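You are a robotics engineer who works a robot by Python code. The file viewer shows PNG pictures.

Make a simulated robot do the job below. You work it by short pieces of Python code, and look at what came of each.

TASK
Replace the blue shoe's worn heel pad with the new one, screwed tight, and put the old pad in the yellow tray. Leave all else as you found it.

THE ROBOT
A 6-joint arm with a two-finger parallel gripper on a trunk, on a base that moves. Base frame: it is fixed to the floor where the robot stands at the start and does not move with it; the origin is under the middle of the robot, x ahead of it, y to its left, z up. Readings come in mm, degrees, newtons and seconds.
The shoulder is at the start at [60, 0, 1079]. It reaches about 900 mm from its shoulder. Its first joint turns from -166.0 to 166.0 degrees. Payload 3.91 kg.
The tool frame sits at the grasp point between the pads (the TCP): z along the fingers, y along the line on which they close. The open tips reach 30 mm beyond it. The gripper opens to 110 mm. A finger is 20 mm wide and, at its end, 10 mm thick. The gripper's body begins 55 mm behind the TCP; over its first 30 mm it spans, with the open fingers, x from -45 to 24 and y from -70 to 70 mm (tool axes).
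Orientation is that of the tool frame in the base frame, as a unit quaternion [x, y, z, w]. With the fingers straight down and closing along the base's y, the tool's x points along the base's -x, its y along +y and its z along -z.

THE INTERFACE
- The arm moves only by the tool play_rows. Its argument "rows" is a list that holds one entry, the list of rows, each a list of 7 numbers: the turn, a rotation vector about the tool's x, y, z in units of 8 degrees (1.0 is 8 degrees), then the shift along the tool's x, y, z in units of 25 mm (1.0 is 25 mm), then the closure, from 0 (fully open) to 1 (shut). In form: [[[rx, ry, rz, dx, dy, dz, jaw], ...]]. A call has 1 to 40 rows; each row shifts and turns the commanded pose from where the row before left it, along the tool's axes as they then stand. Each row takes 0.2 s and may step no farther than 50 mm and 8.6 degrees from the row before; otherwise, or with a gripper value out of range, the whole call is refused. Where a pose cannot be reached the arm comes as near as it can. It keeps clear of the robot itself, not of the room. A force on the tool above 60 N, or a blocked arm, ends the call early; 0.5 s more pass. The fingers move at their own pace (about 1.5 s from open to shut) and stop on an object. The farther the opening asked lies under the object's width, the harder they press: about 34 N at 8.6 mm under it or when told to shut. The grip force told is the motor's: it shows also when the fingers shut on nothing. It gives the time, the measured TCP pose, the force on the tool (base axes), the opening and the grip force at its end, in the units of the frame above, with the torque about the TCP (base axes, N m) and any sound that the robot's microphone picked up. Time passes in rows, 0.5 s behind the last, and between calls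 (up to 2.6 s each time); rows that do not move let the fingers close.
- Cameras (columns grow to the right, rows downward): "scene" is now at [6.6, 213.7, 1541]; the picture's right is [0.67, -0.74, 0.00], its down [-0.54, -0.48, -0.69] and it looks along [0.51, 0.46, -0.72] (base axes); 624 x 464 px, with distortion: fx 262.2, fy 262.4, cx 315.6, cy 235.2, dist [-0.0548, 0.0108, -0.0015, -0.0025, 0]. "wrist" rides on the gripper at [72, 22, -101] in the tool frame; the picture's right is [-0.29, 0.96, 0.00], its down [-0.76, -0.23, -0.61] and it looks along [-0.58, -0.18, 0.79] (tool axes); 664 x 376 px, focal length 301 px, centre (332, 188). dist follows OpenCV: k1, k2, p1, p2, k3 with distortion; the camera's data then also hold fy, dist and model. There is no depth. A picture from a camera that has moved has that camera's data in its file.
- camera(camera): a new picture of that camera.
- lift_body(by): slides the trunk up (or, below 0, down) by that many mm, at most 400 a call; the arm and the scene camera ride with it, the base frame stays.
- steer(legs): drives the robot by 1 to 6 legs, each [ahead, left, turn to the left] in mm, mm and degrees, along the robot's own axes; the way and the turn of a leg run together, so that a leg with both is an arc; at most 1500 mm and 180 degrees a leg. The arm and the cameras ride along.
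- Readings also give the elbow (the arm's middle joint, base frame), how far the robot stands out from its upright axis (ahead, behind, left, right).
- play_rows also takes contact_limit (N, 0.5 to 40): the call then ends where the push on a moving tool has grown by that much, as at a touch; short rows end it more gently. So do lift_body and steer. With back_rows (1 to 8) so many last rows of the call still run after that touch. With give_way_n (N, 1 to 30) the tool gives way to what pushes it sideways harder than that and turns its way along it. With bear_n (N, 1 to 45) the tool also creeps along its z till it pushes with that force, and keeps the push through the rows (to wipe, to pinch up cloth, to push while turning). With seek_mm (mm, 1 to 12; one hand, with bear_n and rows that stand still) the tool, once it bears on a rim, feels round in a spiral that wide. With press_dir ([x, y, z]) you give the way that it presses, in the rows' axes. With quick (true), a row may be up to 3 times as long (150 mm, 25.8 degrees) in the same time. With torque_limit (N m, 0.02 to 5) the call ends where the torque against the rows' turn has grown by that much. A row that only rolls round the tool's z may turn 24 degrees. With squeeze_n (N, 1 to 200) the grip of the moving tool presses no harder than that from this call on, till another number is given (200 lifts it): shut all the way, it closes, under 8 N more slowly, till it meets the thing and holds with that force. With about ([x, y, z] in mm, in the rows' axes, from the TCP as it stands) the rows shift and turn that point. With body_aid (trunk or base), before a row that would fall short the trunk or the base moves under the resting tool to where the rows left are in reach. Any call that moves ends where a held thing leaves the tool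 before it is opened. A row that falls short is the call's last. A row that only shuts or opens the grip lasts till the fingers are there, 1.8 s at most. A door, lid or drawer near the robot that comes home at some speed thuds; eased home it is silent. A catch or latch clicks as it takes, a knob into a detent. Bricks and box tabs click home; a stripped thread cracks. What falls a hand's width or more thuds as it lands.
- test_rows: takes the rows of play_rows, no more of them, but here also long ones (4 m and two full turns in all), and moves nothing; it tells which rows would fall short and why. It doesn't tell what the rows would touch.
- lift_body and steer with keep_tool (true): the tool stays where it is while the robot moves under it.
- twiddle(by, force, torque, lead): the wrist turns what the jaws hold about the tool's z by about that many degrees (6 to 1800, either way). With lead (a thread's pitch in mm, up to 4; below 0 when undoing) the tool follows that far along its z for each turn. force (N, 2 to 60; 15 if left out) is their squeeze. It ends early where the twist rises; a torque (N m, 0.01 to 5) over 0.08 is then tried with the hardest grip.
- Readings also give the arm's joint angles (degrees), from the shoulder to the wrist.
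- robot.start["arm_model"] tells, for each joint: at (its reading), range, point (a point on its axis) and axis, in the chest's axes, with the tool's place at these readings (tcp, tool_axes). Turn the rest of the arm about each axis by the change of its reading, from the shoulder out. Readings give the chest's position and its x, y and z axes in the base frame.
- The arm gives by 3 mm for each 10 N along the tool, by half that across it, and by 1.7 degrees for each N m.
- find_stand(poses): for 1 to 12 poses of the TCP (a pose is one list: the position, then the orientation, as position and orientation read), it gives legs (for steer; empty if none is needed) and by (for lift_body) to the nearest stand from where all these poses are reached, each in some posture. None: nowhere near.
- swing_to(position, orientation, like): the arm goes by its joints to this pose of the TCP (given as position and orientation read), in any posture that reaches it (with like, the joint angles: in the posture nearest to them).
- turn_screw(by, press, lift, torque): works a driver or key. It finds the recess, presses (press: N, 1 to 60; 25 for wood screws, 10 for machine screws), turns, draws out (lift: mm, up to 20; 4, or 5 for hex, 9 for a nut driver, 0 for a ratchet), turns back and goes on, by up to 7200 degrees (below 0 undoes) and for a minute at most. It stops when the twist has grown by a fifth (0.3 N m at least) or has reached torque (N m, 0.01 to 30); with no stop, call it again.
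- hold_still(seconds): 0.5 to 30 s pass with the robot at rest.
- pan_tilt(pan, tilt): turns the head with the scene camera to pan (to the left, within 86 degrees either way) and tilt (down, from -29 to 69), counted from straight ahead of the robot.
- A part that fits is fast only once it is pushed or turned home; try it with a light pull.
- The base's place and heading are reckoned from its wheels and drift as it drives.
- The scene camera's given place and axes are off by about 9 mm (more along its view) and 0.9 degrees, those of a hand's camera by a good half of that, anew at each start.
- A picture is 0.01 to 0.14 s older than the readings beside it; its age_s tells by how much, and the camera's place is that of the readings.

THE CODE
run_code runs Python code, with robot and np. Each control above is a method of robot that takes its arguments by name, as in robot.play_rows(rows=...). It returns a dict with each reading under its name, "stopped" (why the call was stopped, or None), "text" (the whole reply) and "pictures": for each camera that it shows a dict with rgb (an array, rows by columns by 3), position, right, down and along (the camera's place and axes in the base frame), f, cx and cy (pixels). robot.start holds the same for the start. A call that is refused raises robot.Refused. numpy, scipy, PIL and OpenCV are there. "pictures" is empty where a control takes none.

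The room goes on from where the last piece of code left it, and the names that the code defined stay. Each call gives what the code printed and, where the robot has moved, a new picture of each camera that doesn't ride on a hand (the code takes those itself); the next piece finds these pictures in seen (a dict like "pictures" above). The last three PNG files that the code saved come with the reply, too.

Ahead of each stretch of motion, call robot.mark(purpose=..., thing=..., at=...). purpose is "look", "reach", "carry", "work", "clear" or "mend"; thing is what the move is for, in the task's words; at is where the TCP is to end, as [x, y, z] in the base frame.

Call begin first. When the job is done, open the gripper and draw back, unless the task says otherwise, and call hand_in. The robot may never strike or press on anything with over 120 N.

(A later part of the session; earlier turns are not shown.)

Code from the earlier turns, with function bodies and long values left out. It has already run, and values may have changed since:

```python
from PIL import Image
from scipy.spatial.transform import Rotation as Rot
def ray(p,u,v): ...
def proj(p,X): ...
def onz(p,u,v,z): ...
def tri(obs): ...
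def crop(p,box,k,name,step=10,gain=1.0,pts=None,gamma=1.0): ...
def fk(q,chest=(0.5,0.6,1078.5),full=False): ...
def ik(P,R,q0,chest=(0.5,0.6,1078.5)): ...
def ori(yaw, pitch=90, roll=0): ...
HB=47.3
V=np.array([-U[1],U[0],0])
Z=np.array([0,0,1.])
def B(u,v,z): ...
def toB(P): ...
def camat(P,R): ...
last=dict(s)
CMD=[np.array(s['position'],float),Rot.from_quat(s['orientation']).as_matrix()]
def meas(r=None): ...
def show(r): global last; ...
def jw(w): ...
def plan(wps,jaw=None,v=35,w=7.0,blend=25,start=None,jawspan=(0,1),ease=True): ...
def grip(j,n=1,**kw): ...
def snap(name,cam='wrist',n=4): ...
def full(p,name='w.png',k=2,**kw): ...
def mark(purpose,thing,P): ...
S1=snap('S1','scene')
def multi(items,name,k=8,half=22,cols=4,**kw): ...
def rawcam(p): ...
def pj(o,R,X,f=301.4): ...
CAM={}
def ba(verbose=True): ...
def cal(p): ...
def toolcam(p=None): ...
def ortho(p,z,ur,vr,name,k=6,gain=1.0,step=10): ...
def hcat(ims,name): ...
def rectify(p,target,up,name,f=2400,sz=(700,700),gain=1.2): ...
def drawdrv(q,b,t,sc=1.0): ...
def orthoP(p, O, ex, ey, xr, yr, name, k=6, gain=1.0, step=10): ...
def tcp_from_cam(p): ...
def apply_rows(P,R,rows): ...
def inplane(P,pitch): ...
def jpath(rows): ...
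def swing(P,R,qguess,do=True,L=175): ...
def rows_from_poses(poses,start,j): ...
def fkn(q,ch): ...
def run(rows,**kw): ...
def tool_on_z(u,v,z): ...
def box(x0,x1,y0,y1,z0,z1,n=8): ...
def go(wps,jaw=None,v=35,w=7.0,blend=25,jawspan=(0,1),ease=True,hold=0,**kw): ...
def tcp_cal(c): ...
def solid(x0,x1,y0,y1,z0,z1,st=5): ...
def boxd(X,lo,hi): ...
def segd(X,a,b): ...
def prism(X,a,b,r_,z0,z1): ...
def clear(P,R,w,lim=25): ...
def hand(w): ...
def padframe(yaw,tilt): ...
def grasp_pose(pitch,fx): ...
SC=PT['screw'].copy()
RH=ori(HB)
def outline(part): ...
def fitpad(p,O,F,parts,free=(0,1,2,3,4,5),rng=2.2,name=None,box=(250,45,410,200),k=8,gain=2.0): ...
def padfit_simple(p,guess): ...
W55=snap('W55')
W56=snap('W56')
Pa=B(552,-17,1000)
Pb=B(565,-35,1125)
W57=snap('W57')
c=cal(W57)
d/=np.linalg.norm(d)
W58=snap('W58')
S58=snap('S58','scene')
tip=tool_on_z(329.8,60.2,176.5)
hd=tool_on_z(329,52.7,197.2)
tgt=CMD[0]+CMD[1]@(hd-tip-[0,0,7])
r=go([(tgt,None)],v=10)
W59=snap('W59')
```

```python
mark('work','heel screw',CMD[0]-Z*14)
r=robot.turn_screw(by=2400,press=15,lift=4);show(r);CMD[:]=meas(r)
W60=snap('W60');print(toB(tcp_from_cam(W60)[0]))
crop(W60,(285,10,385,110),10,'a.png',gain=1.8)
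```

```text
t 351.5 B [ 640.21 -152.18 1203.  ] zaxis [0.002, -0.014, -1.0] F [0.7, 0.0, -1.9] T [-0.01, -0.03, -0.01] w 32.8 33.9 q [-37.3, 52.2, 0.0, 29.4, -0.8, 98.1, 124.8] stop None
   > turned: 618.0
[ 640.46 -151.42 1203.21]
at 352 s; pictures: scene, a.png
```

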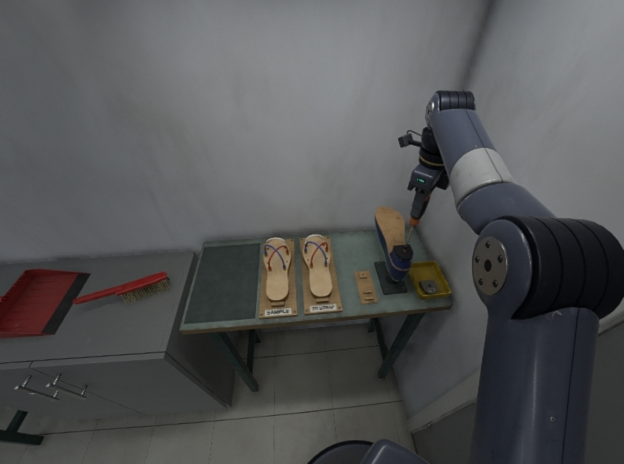

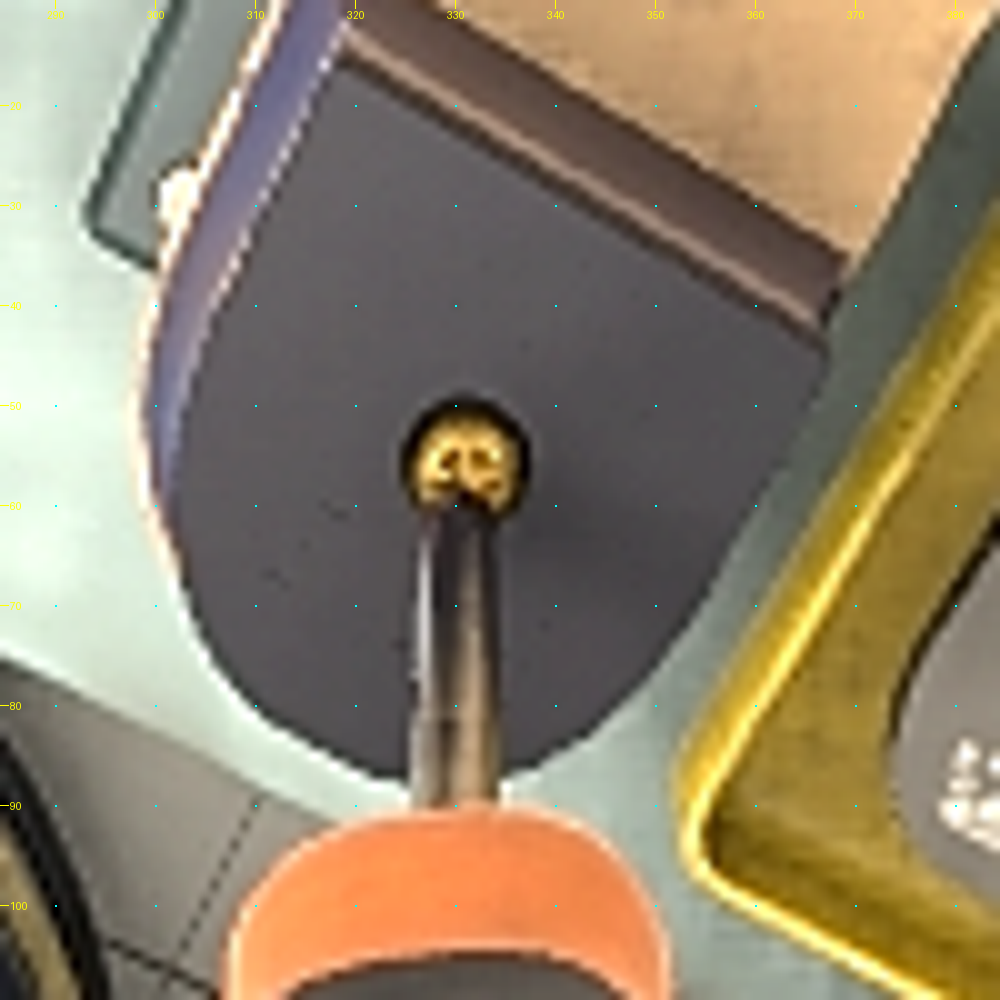

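```python
r=robot.turn_screw(by=2000,press=15,lift=4);show(r);CMD[:]=meas(r)
W61=snap('W61');print(toB(tcp_from_cam(W61)[0]))
crop(W61,(285,10,385,110),10,'a.png',gain=1.8)
```

```text
t 398.9 B [ 640.88 -153.05 1194.1 ] zaxis [0.014, -0.006, -1.0] F [-1.1, 0.6, -0.3] T [0.04, 0.07, -0.03] w 32.8 33.6 q [-36.9, 51.7, 0.0, 31.7, -0.2, 95.5, 31.7] stop the twist has grown
   > turned: 828.0
   > stopped: the twist has grown
[ 640.5  -153.91 1193.67]
at 399 s; pictures: scene, a.png
```

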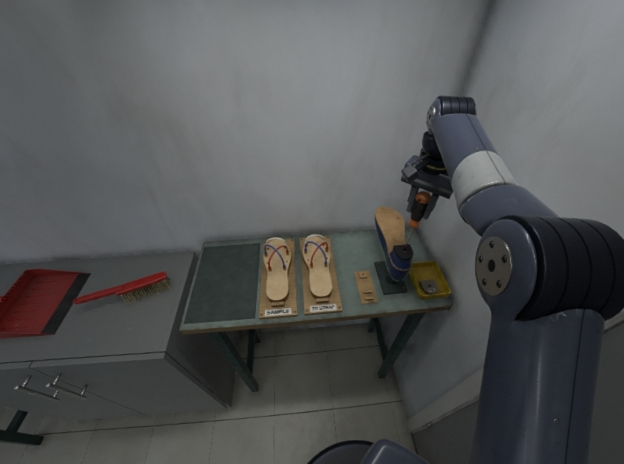

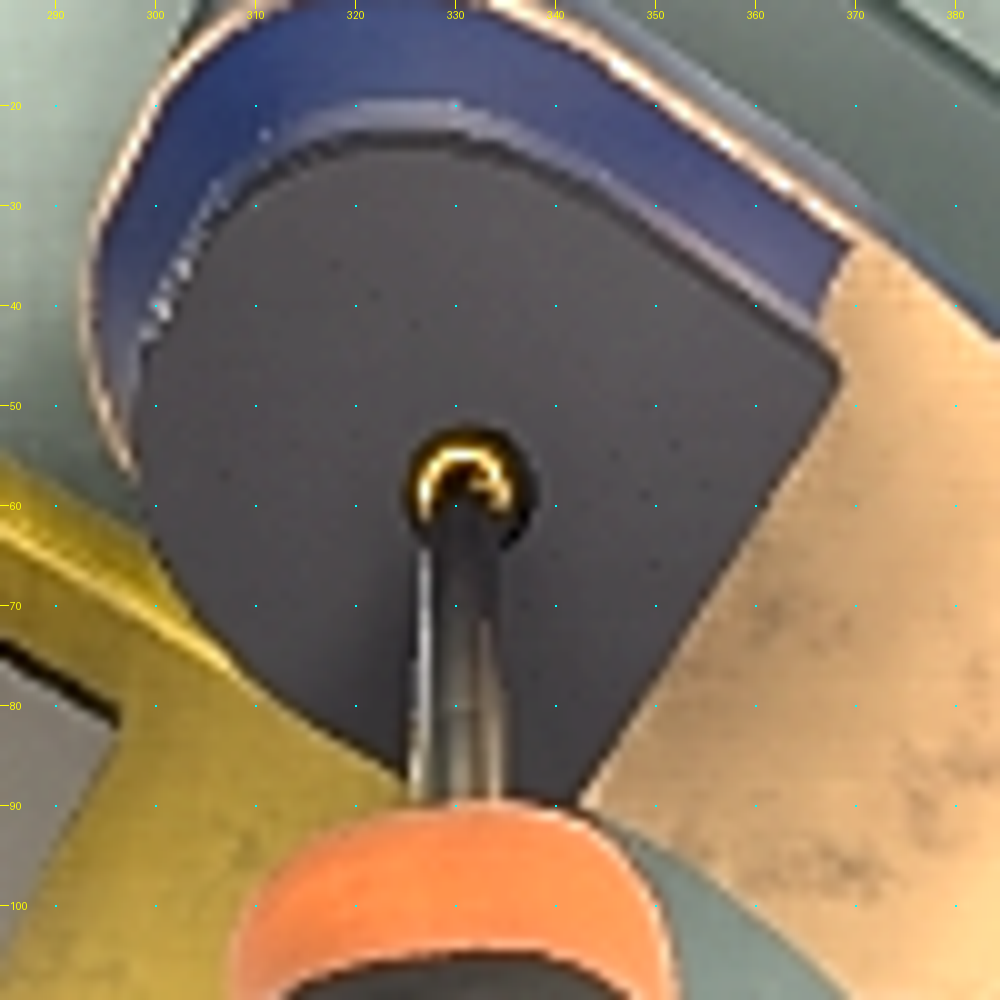

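```python
q6=last['joint angles'][6]
rows=[[0,0,0,0,0,0,1.0]]*4+[[0,0,1.5/8,0,0,0,1.0]]*20
r=robot.play_rows(rows=[rows],bear_n=22,torque_limit=0.5);show(r);CMD[:]=meas(r)
print('rolled',r['joint angles'][6]-q6)
W62=snap('W62');print(toB(tcp_from_cam(W62)[0]))
multi([('W61',331,58),('W62',331,58),('W61',325,170),('W62',325,170)],'a.png',k=12,half=22,cols=2,gain=1.8)
```

```text
t 403.2 B [ 640.53 -154.88 1192.4 ] zaxis [0.023, -0.01, -1.0] F [-0.5, 0.2, 0.1] T [-0.1, 0.07, 0.02] w 31.4 34.1 q [-36.9, 51.3, 0.0, 32.6, -0.4, 94.5, 48.6] stop stopped in row 18: the torque grew by the amount asked; the commanded pose is now the measured one
   > joints allow a turn about the tool's z of: [120.0, -220.0]
   > stopped in row 18: the torque grew by the amount asked; the commanded pose is now the measured one
rolled 16.900000000000002
[ 640.69 -155.4  1193.57]
at 403 s; pictures: scene, a.png
```

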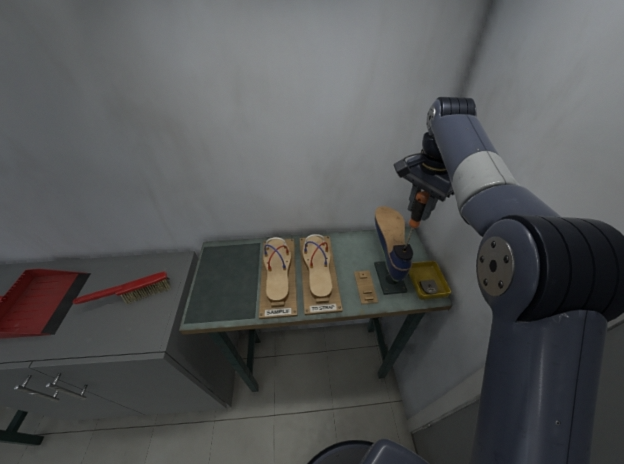

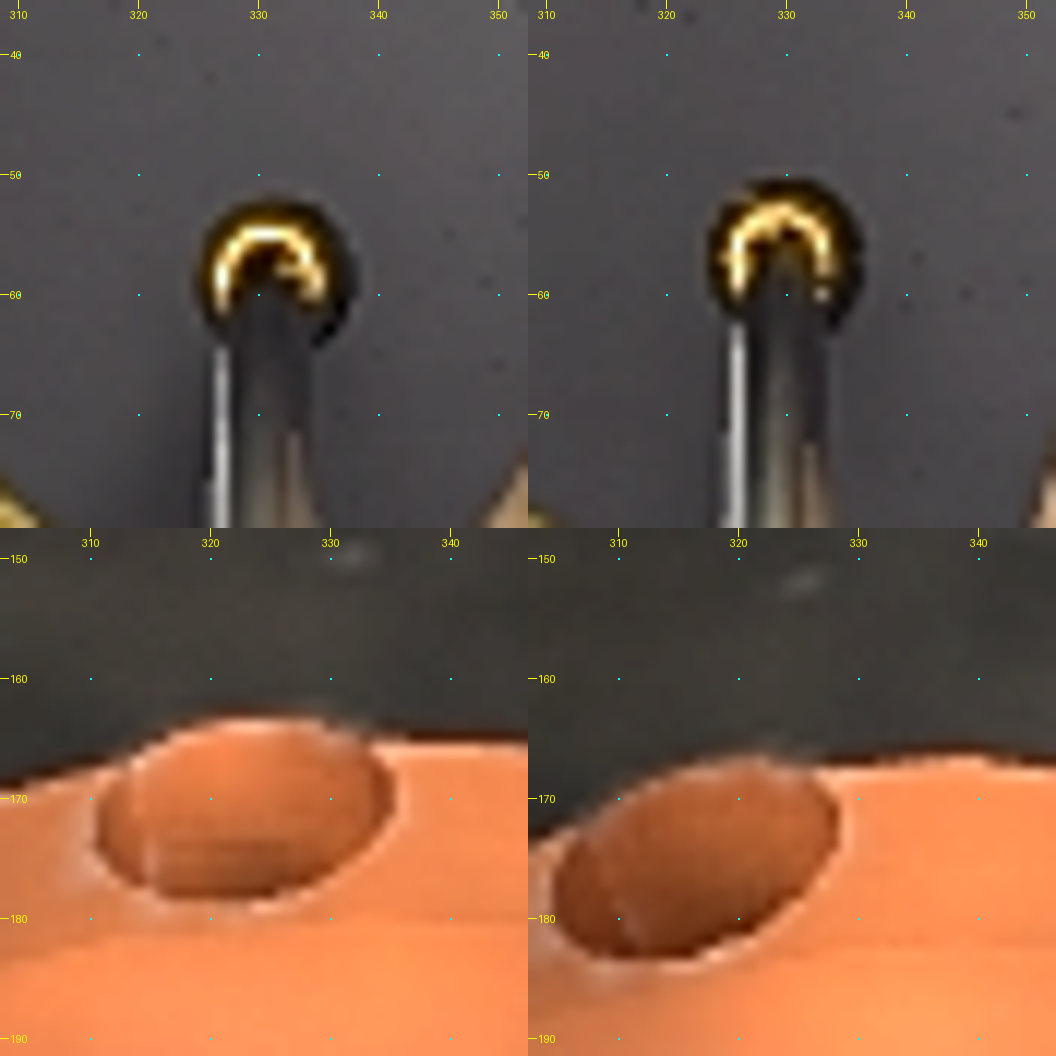

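```python
mark('clear','heel screw',CMD[0]+Z*26)
r=go([(CMD[0]+Z*26,None)],v=12)
W63=snap('W63');print(toB(tcp_from_cam(W63)[0]))
crop(W63,(285,5,385,105),9,'a.png',gain=1.8)
CMD[0]=(CMD[0]+meas()[0]+tcp_from_cam(W63)[0])/3
mark('carry','screwdriver',B(553,-10,867))
Pa=B(610,-85,1222);Pb=B(565,-35,1125)
r=go([(Pa,inplane(Pa,78)@Rot.from_euler('z',22,degrees=True).as_matrix()),(Pb,inplane(Pb,49))],v=26,w=7,blend=40)
W64=snap('W64');c=cal(W64)
d=SC-c['position'];d[2]=0;d/=np.linalg.norm(d)
i1=orthoP(c,SC,np.cross(d,Z),Z,(-35,35),(-35,20),None,10,2.0,5)
c=CAM['W12'];d=SC-c['position'];d[2]=0;d/=np.linalg.norm(d)
i2=orthoP(c,SC,np.cross(d,Z),Z,(-35,35),(-35,20),None,10,1.3,5)
hcat([i1,i2],'b.png')
```

```text
t 404.6 B [ 640.59 -154.95 1217.6 ] zaxis [0.028, -0.011, -1.0] F [-0.7, 0.6, -0.4] T [0.02, 0.0, -0.03] w 31.4 34.0 q [-36.9, 51.4, 0.0, 28.1, -0.4, 98.7, 48.5] stop None
   > joints allow a turn about the tool's z of: [120.0, -220.0]
   n 4 err [ 0.07 -0.07 -0.8 ] [-0.25 -0.2   0.  ]
[ 640.13 -155.67 1218.83]
t 408.4 B [ 566.51  -35.   1121.1 ] zaxis [0.656, 0.01, -0.754] F [0.6, 0.3, -1.8] T [-0.01, 0.0, 0.02] w 31.4 34.5 q [-48.2, 24.7, 0.0, 98.5, 0.2, 15.6, -0.4] stop None
   > joints allow a turn about the tool's z of: [170.0, -170.0]
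   n 13 err [ 1.51  0.   -3.9 ] [ 0.05 -0.02  0.01]
at 408 s; pictures: scene, a.png, b.png
```

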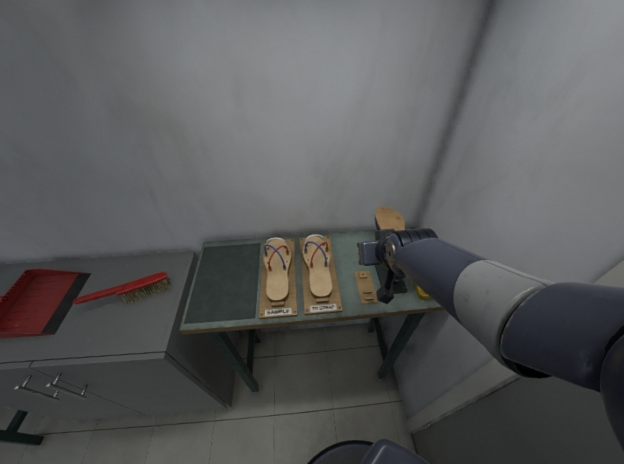

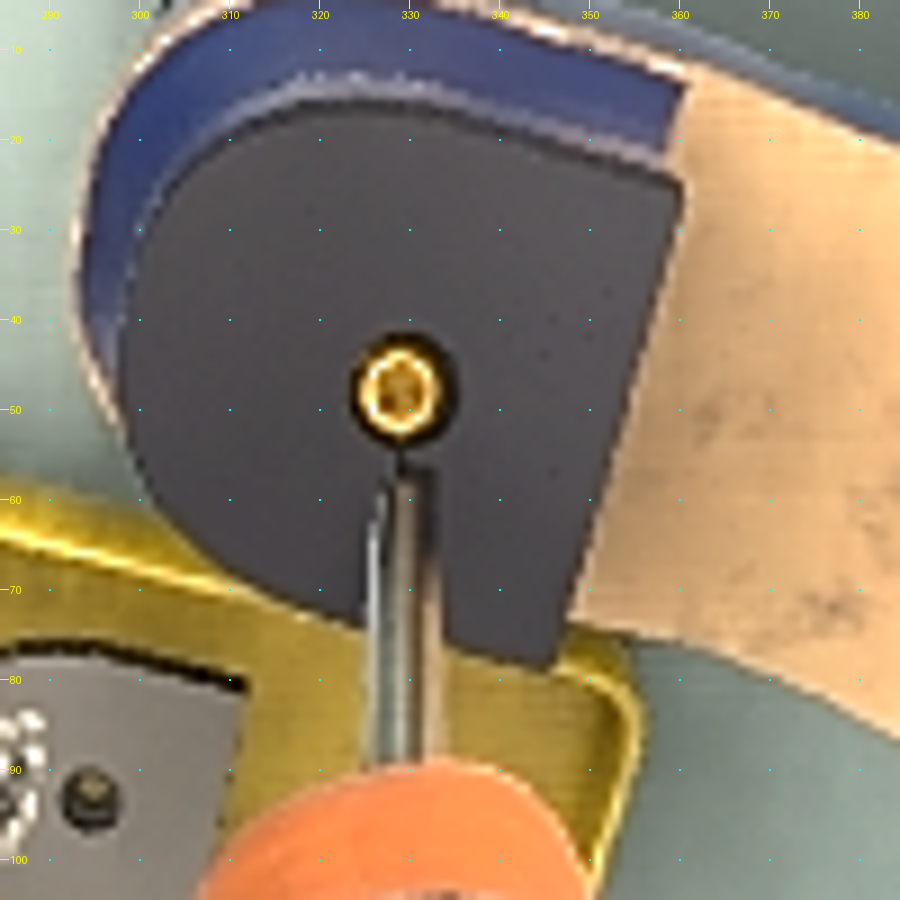

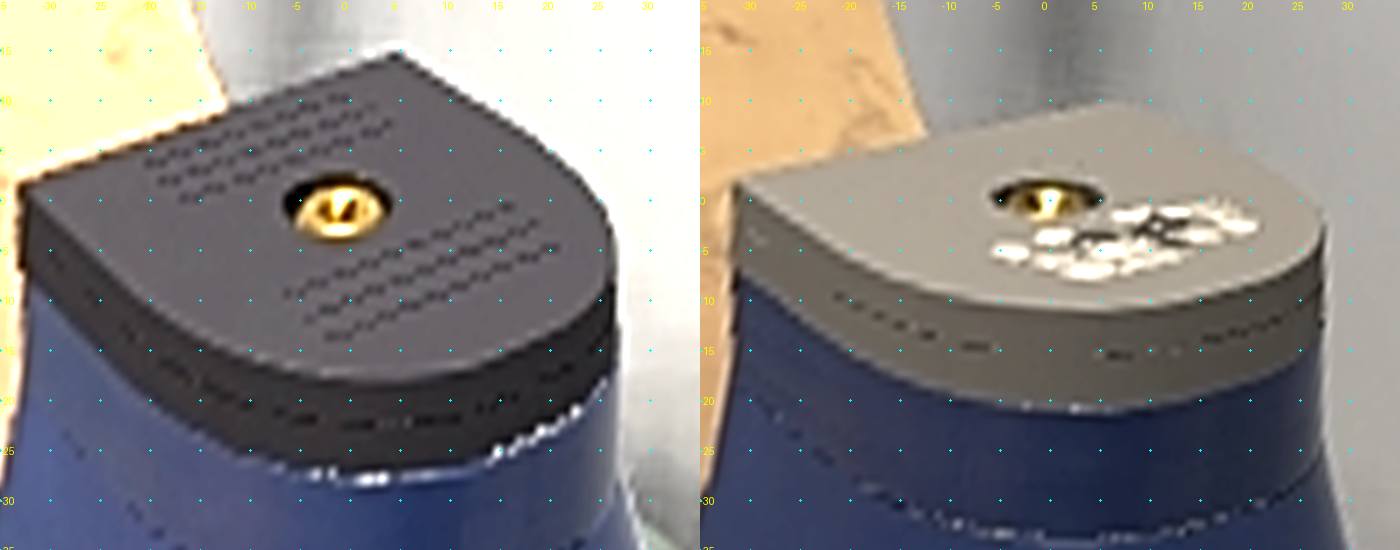

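```python
CMD[0]=CMD[0]+B(1,0,-2.5)
Pa=B(552,-17,1000);RL=ori(50.4,2.6)
r=go([(Pa,inplane(Pa,17)),(B(554,-10.5,905),RL),(B(554,-10.5,875),RL)],v=28,w=7,blend=40)
if not r['stopped'] and 'out of reach' not in r['text']:
    r=go([(B(554,-10.5,861),None)],v=2,ease=False,contact_limit=2.5)
W65=snap('W65');print(toB(tcp_from_cam(W65)[0]))
crop(W65,(220,100,460,280),4,'a.png',gain=2)
S65=snap('S65','scene');crop(S65,(300,250,420,360),8,'b.png',gain=1.5)
```

```text
t 410.9 B [552.37  -9.94 875.3 ] zaxis [0.998, 0.054, -0.04] F [-0.7, 0.2, -1.6] T [-0.03, 0.04, 0.01] w 31.4 34.5 q [-51.6, 82.8, 0.0, 100.7, 1.3, -91.1, -0.1] stop None
   > joints allow a turn about the tool's z of: [170.0, -170.0]
   n 11 err [-1.63  0.56  0.3 ] [-0.01 -0.28 -0.16]
t 412.8 B [552.88 -11.24 866.4 ] zaxis [0.998, 0.054, -0.04] F [0.4, 0.1, -2.0] T [-0.02, 0.03, -0.04] w 31.4 33.9 q [-51.4, 84.2, 0.0, 99.4, 1.1, -91.3, -0.1] stop stopped in row 7: the force on the tool changed by as much as was asked; the commanded pose now lies on the row's line, as far along as the tool got
   > joints allow a turn about the tool's z of: [170.0, -170.0]
   > stopped in row 7: the force on the tool changed by as much as was asked; the commanded pose now lies on the row's line, as far along as the tool got
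   n 7 err [-1.12 -0.74  5.4 ] [-0.01 -0.28 -0.16]
[552.84 -10.06 865.27]
at 413 s; pictures: scene, a.png, b.png
```

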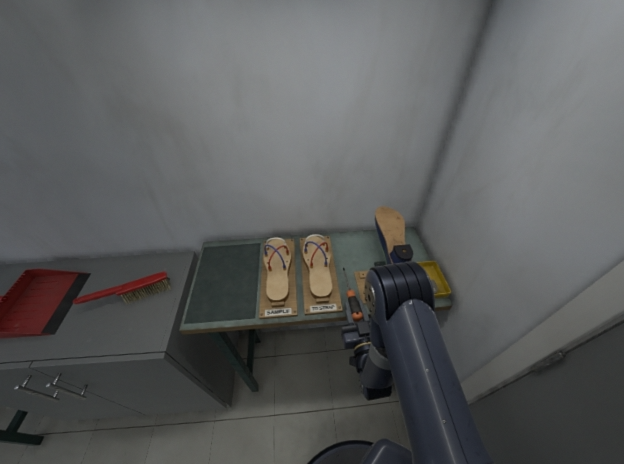

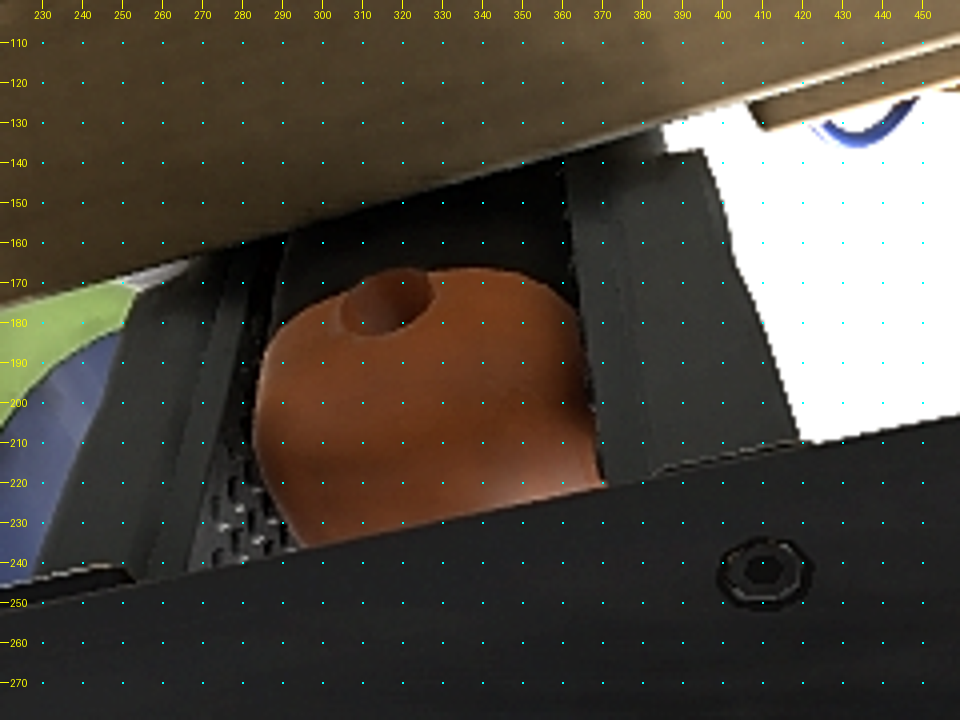

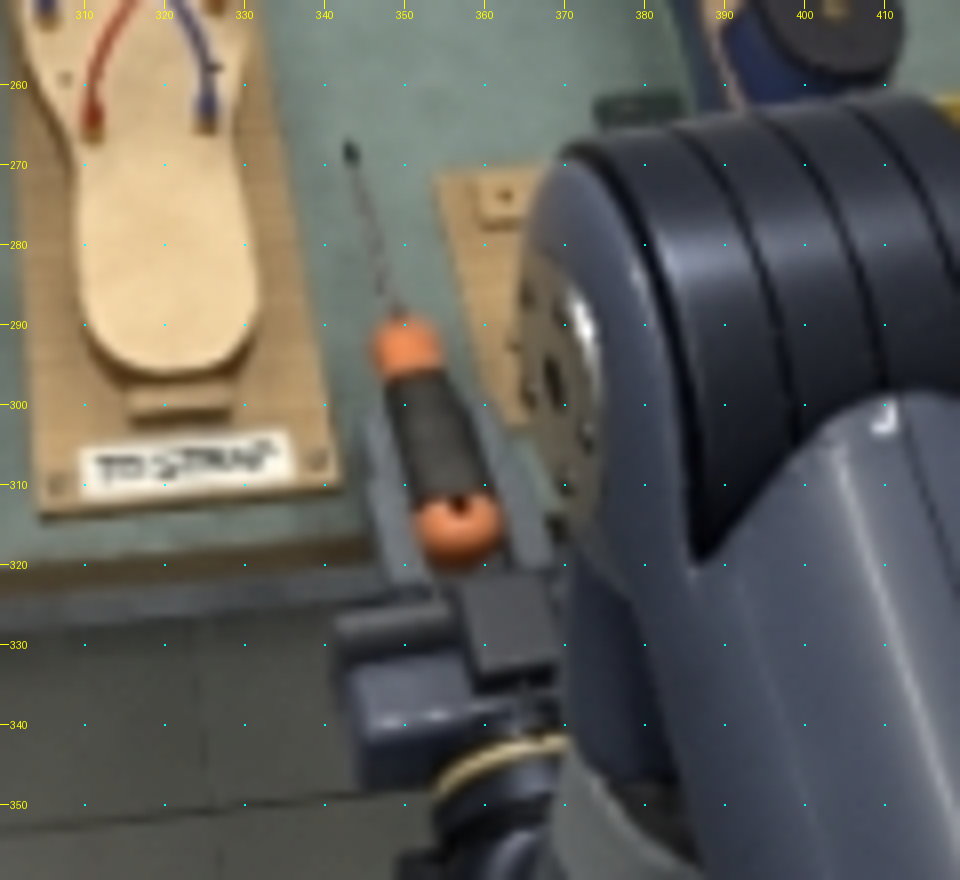

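```python
CMD[0]=(CMD[0]+tcp_from_cam(W65)[0])/2;CMD[1]=RL
mark('reach','screwdriver',B(527,-12,879))
grip(jw(42))
r=go([(B(527,-12,879),ori(50.3,14))],v=12,w=4)
W66=snap('W66');c=cal(W66);print(toB(tcp_from_cam(W66)[0]))
orthoP(c,B(534,0,0),-V,Z,(-35,65),(835,905),'a.png',10,1.6,5)
```

```text
t 413.4 B [553.73 -11.27 865.7 ] zaxis [0.998, 0.052, -0.042] F [0.7, 0.0, -0.7] T [0.01, 0.02, 0.0] w 42.4 0.1 q [-51.2, 84.1, 0.0, 99.5, 0.9, -91.2, -0.1] stop None
   > mean force: [-0.25, 0.41, 0.32]
   > joints allow a turn about the tool's z of: [170.0, -170.0]
t 414.7 B [528.99 -13.96 878.9 ] zaxis [0.97, 0.049, -0.237] F [0.2, 0.1, -0.2] T [0.02, -0.02, 0.01] w 42.4 0.0 q [-51.3, 75.8, 0.0, 108.8, 1.0, -80.8, -0.2] stop None
   > joints allow a turn about the tool's z of: [170.0, -170.0]
   n 5 err [ 1.99 -1.96 -0.1 ] [ 0.1  -0.27 -0.37]
[529.11 -12.39 878.99]
at 415 s; pictures: scene, a.png
```

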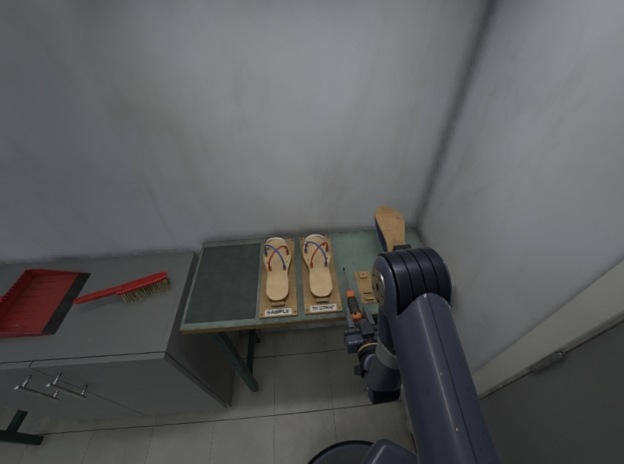

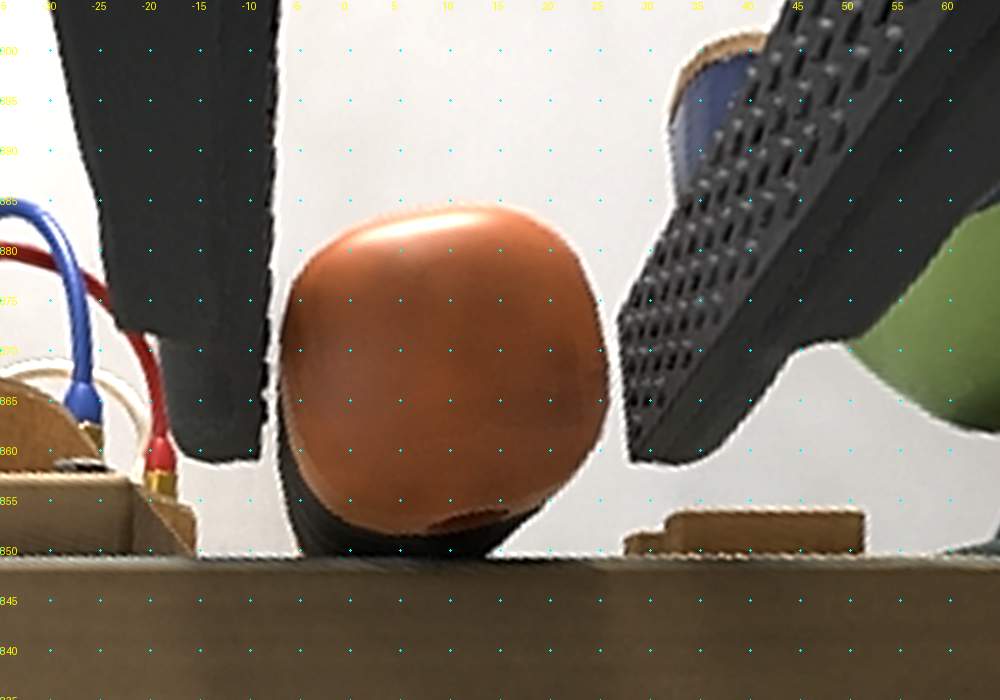

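```python
CMD[0]=CMD[0]+B(2,-1.2,0)
r=run([[0,0,0,0,2.5/25,0,jw(42)],[0,0,0,0,0,0,1.0],[0,0,0,0,0,0,1.0]],squeeze_n=15)
mark('carry','screwdriver',B(626,-4.5,879.3))
if 29<r['gripper_width']<35:
    r=go([(B(545,-9.5,881.5),None),(B(612,-5.2,881.5),None),(B(626,-4.5,879.3),None)],v=16)
S67=snap('S67','scene');crop(S67,(300,240,420,350),8,'b.png',gain=1.5)
```

```text
t 416.0 B [528.36 -10.32 880.2 ] zaxis [0.968, 0.049, -0.244] F [0.4, 0.6, 0.6] T [0.0, 0.05, -0.02] w 32.5 12.8 q [-51.9, 75.3, 0.0, 109.0, 1.6, -80.2, 0.2] stop None
   > mean force: [0.25, -0.23, 0.18]
   > joints allow a turn about the tool's z of: [170.0, -170.0]
   n 3 err [-0.51  0.38  1.2 ] [0.08 0.15 0.1 ]
t 418.1 B [624.77  -4.5  879.9 ] zaxis [0.969, 0.05, -0.242] F [-1.5, -2.1, 2.9] T [-0.02, 0.0, -0.05] w 32.5 12.8 q [-51.6, 75.1, 0.0, 92.8, 1.4, -63.9, -0.2] stop None
   > joints allow a turn about the tool's z of: [170.0, -170.0]
   n 8 err [-1.23  0.    0.6 ] [0.04 0.03 0.13]
at 418 s; pictures: scene, b.png
```

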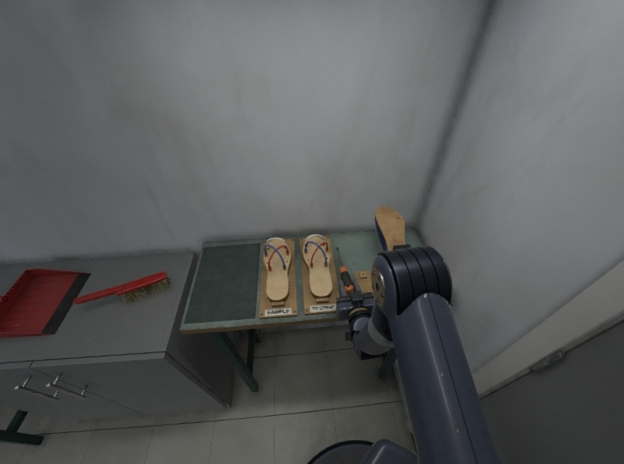

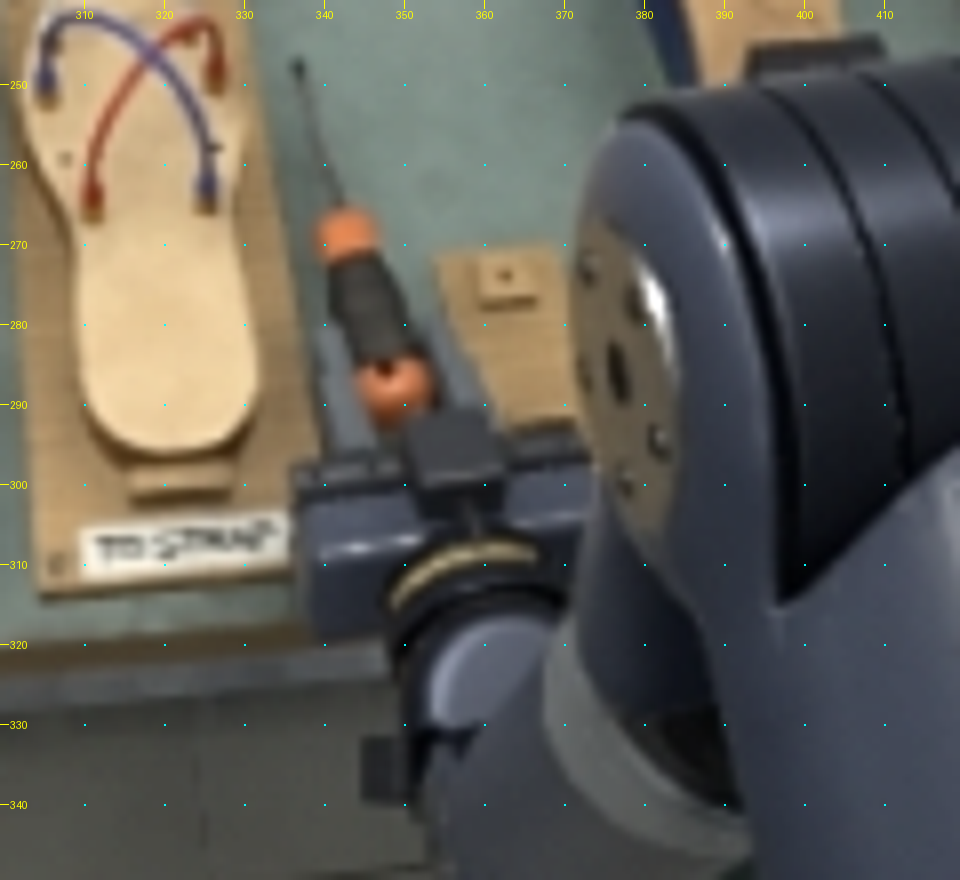

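```python
Pe=B(480,-10,975)
mark('clear','screwdriver',Pe)
grip(jw(39))
r=go([(B(590,-6,897),None),(Pe,inplane(Pe,40))],v=24,w=6,jaw=0.0,jawspan=(.5,1))
W68=snap('W68');full(W68,'a.png',gain=1.3)
S68=snap('S68','scene')
crop(S68,(240,195,460,335),3,'/tmp/1.bmp',20,gain=1.5);crop(S1,(240,195,460,335),3,'/tmp/2.bmp',20,gain=1.5)
hcat([Image.open('/tmp/1.bmp'),Image.open('/tmp/2.bmp')],'b.png')
full(W64,'c.png',gain=1.3)
```

```text
t 418.6 B [625.94  -3.41 877.4 ] zaxis [0.969, 0.05, -0.242] F [-0.8, -0.7, 0.4] T [-0.03, 0.0, 0.02] w 38.8 0.0 q [-51.7, 75.2, 0.0, 92.5, 1.5, -63.7, -0.3] stop None
   > mean force: [-0.11, -1.03, 1.0]
   > joints allow a turn about the tool's z of: [170.0, -170.0]
t 421.0 B [478.94  -7.35 975.2 ] zaxis [0.764, 0.057, -0.643] F [0.1, 0.6, 0.4] T [0.0, 0.0, -0.02] w 109.6 0.0 q [-52.1, 40.3, 0.0, 122.8, 0.9, -33.3, -0.5] stop None
   > joints allow a turn about the tool's z of: [170.0, -170.0]
   n 10 err [-1.06  2.65  0.2 ] [ 0.16  0.03 -0.1 ]
at 421 s; pictures: scene, a.png, b.png, c.png
```

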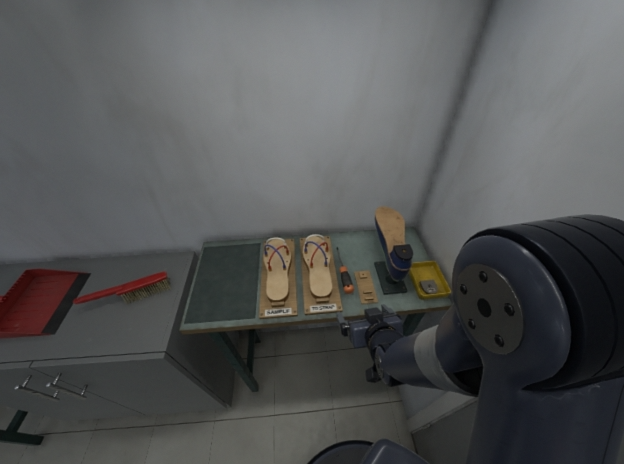

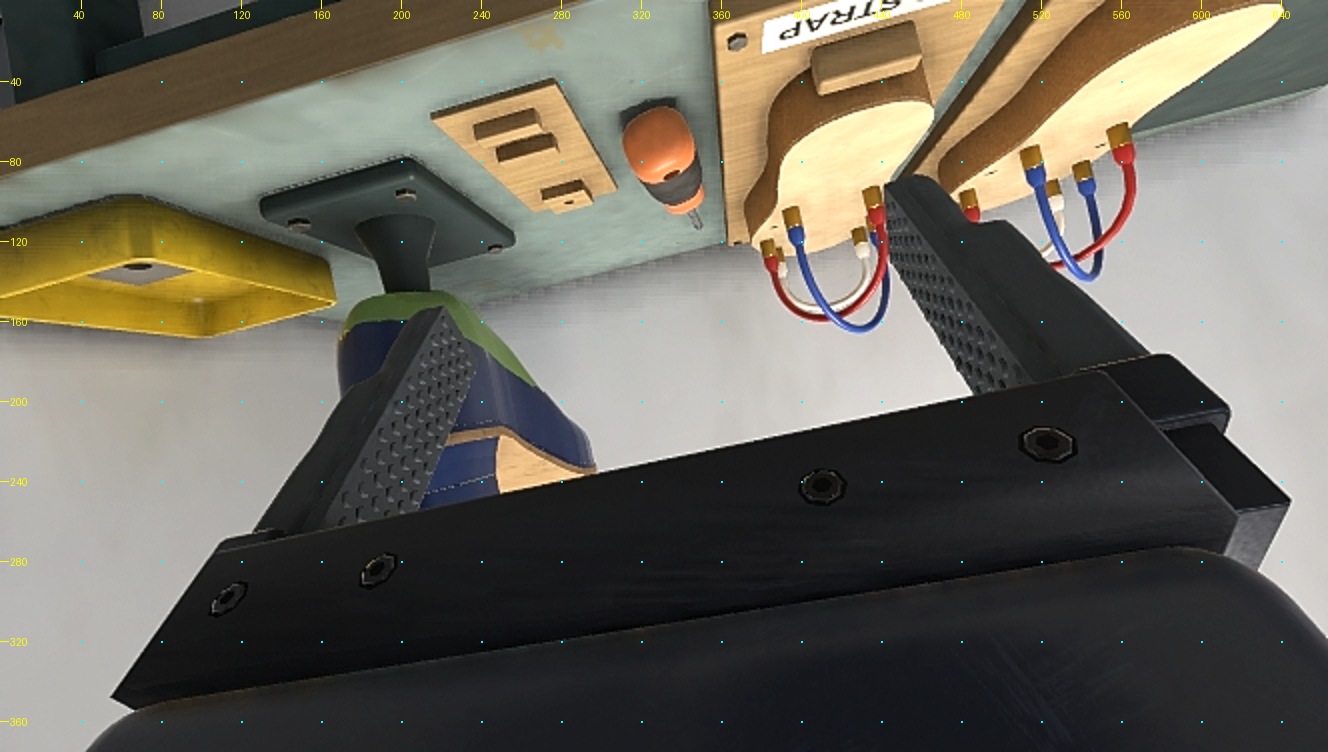

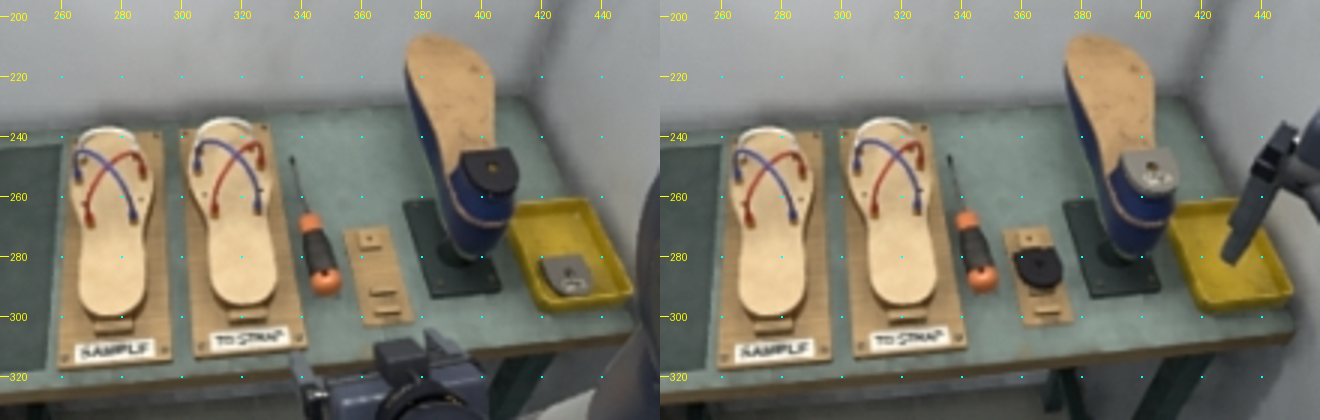

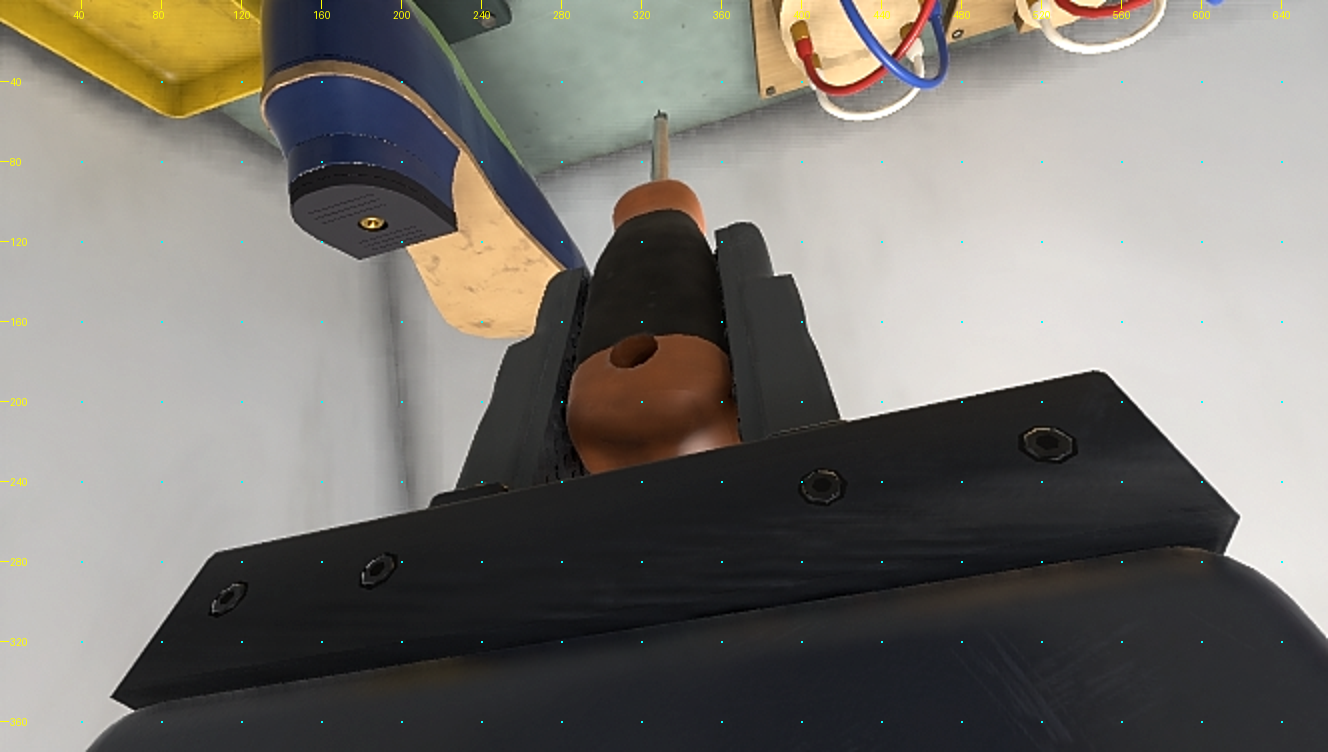

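Request:
hand_in()

```text
Handed in.
```

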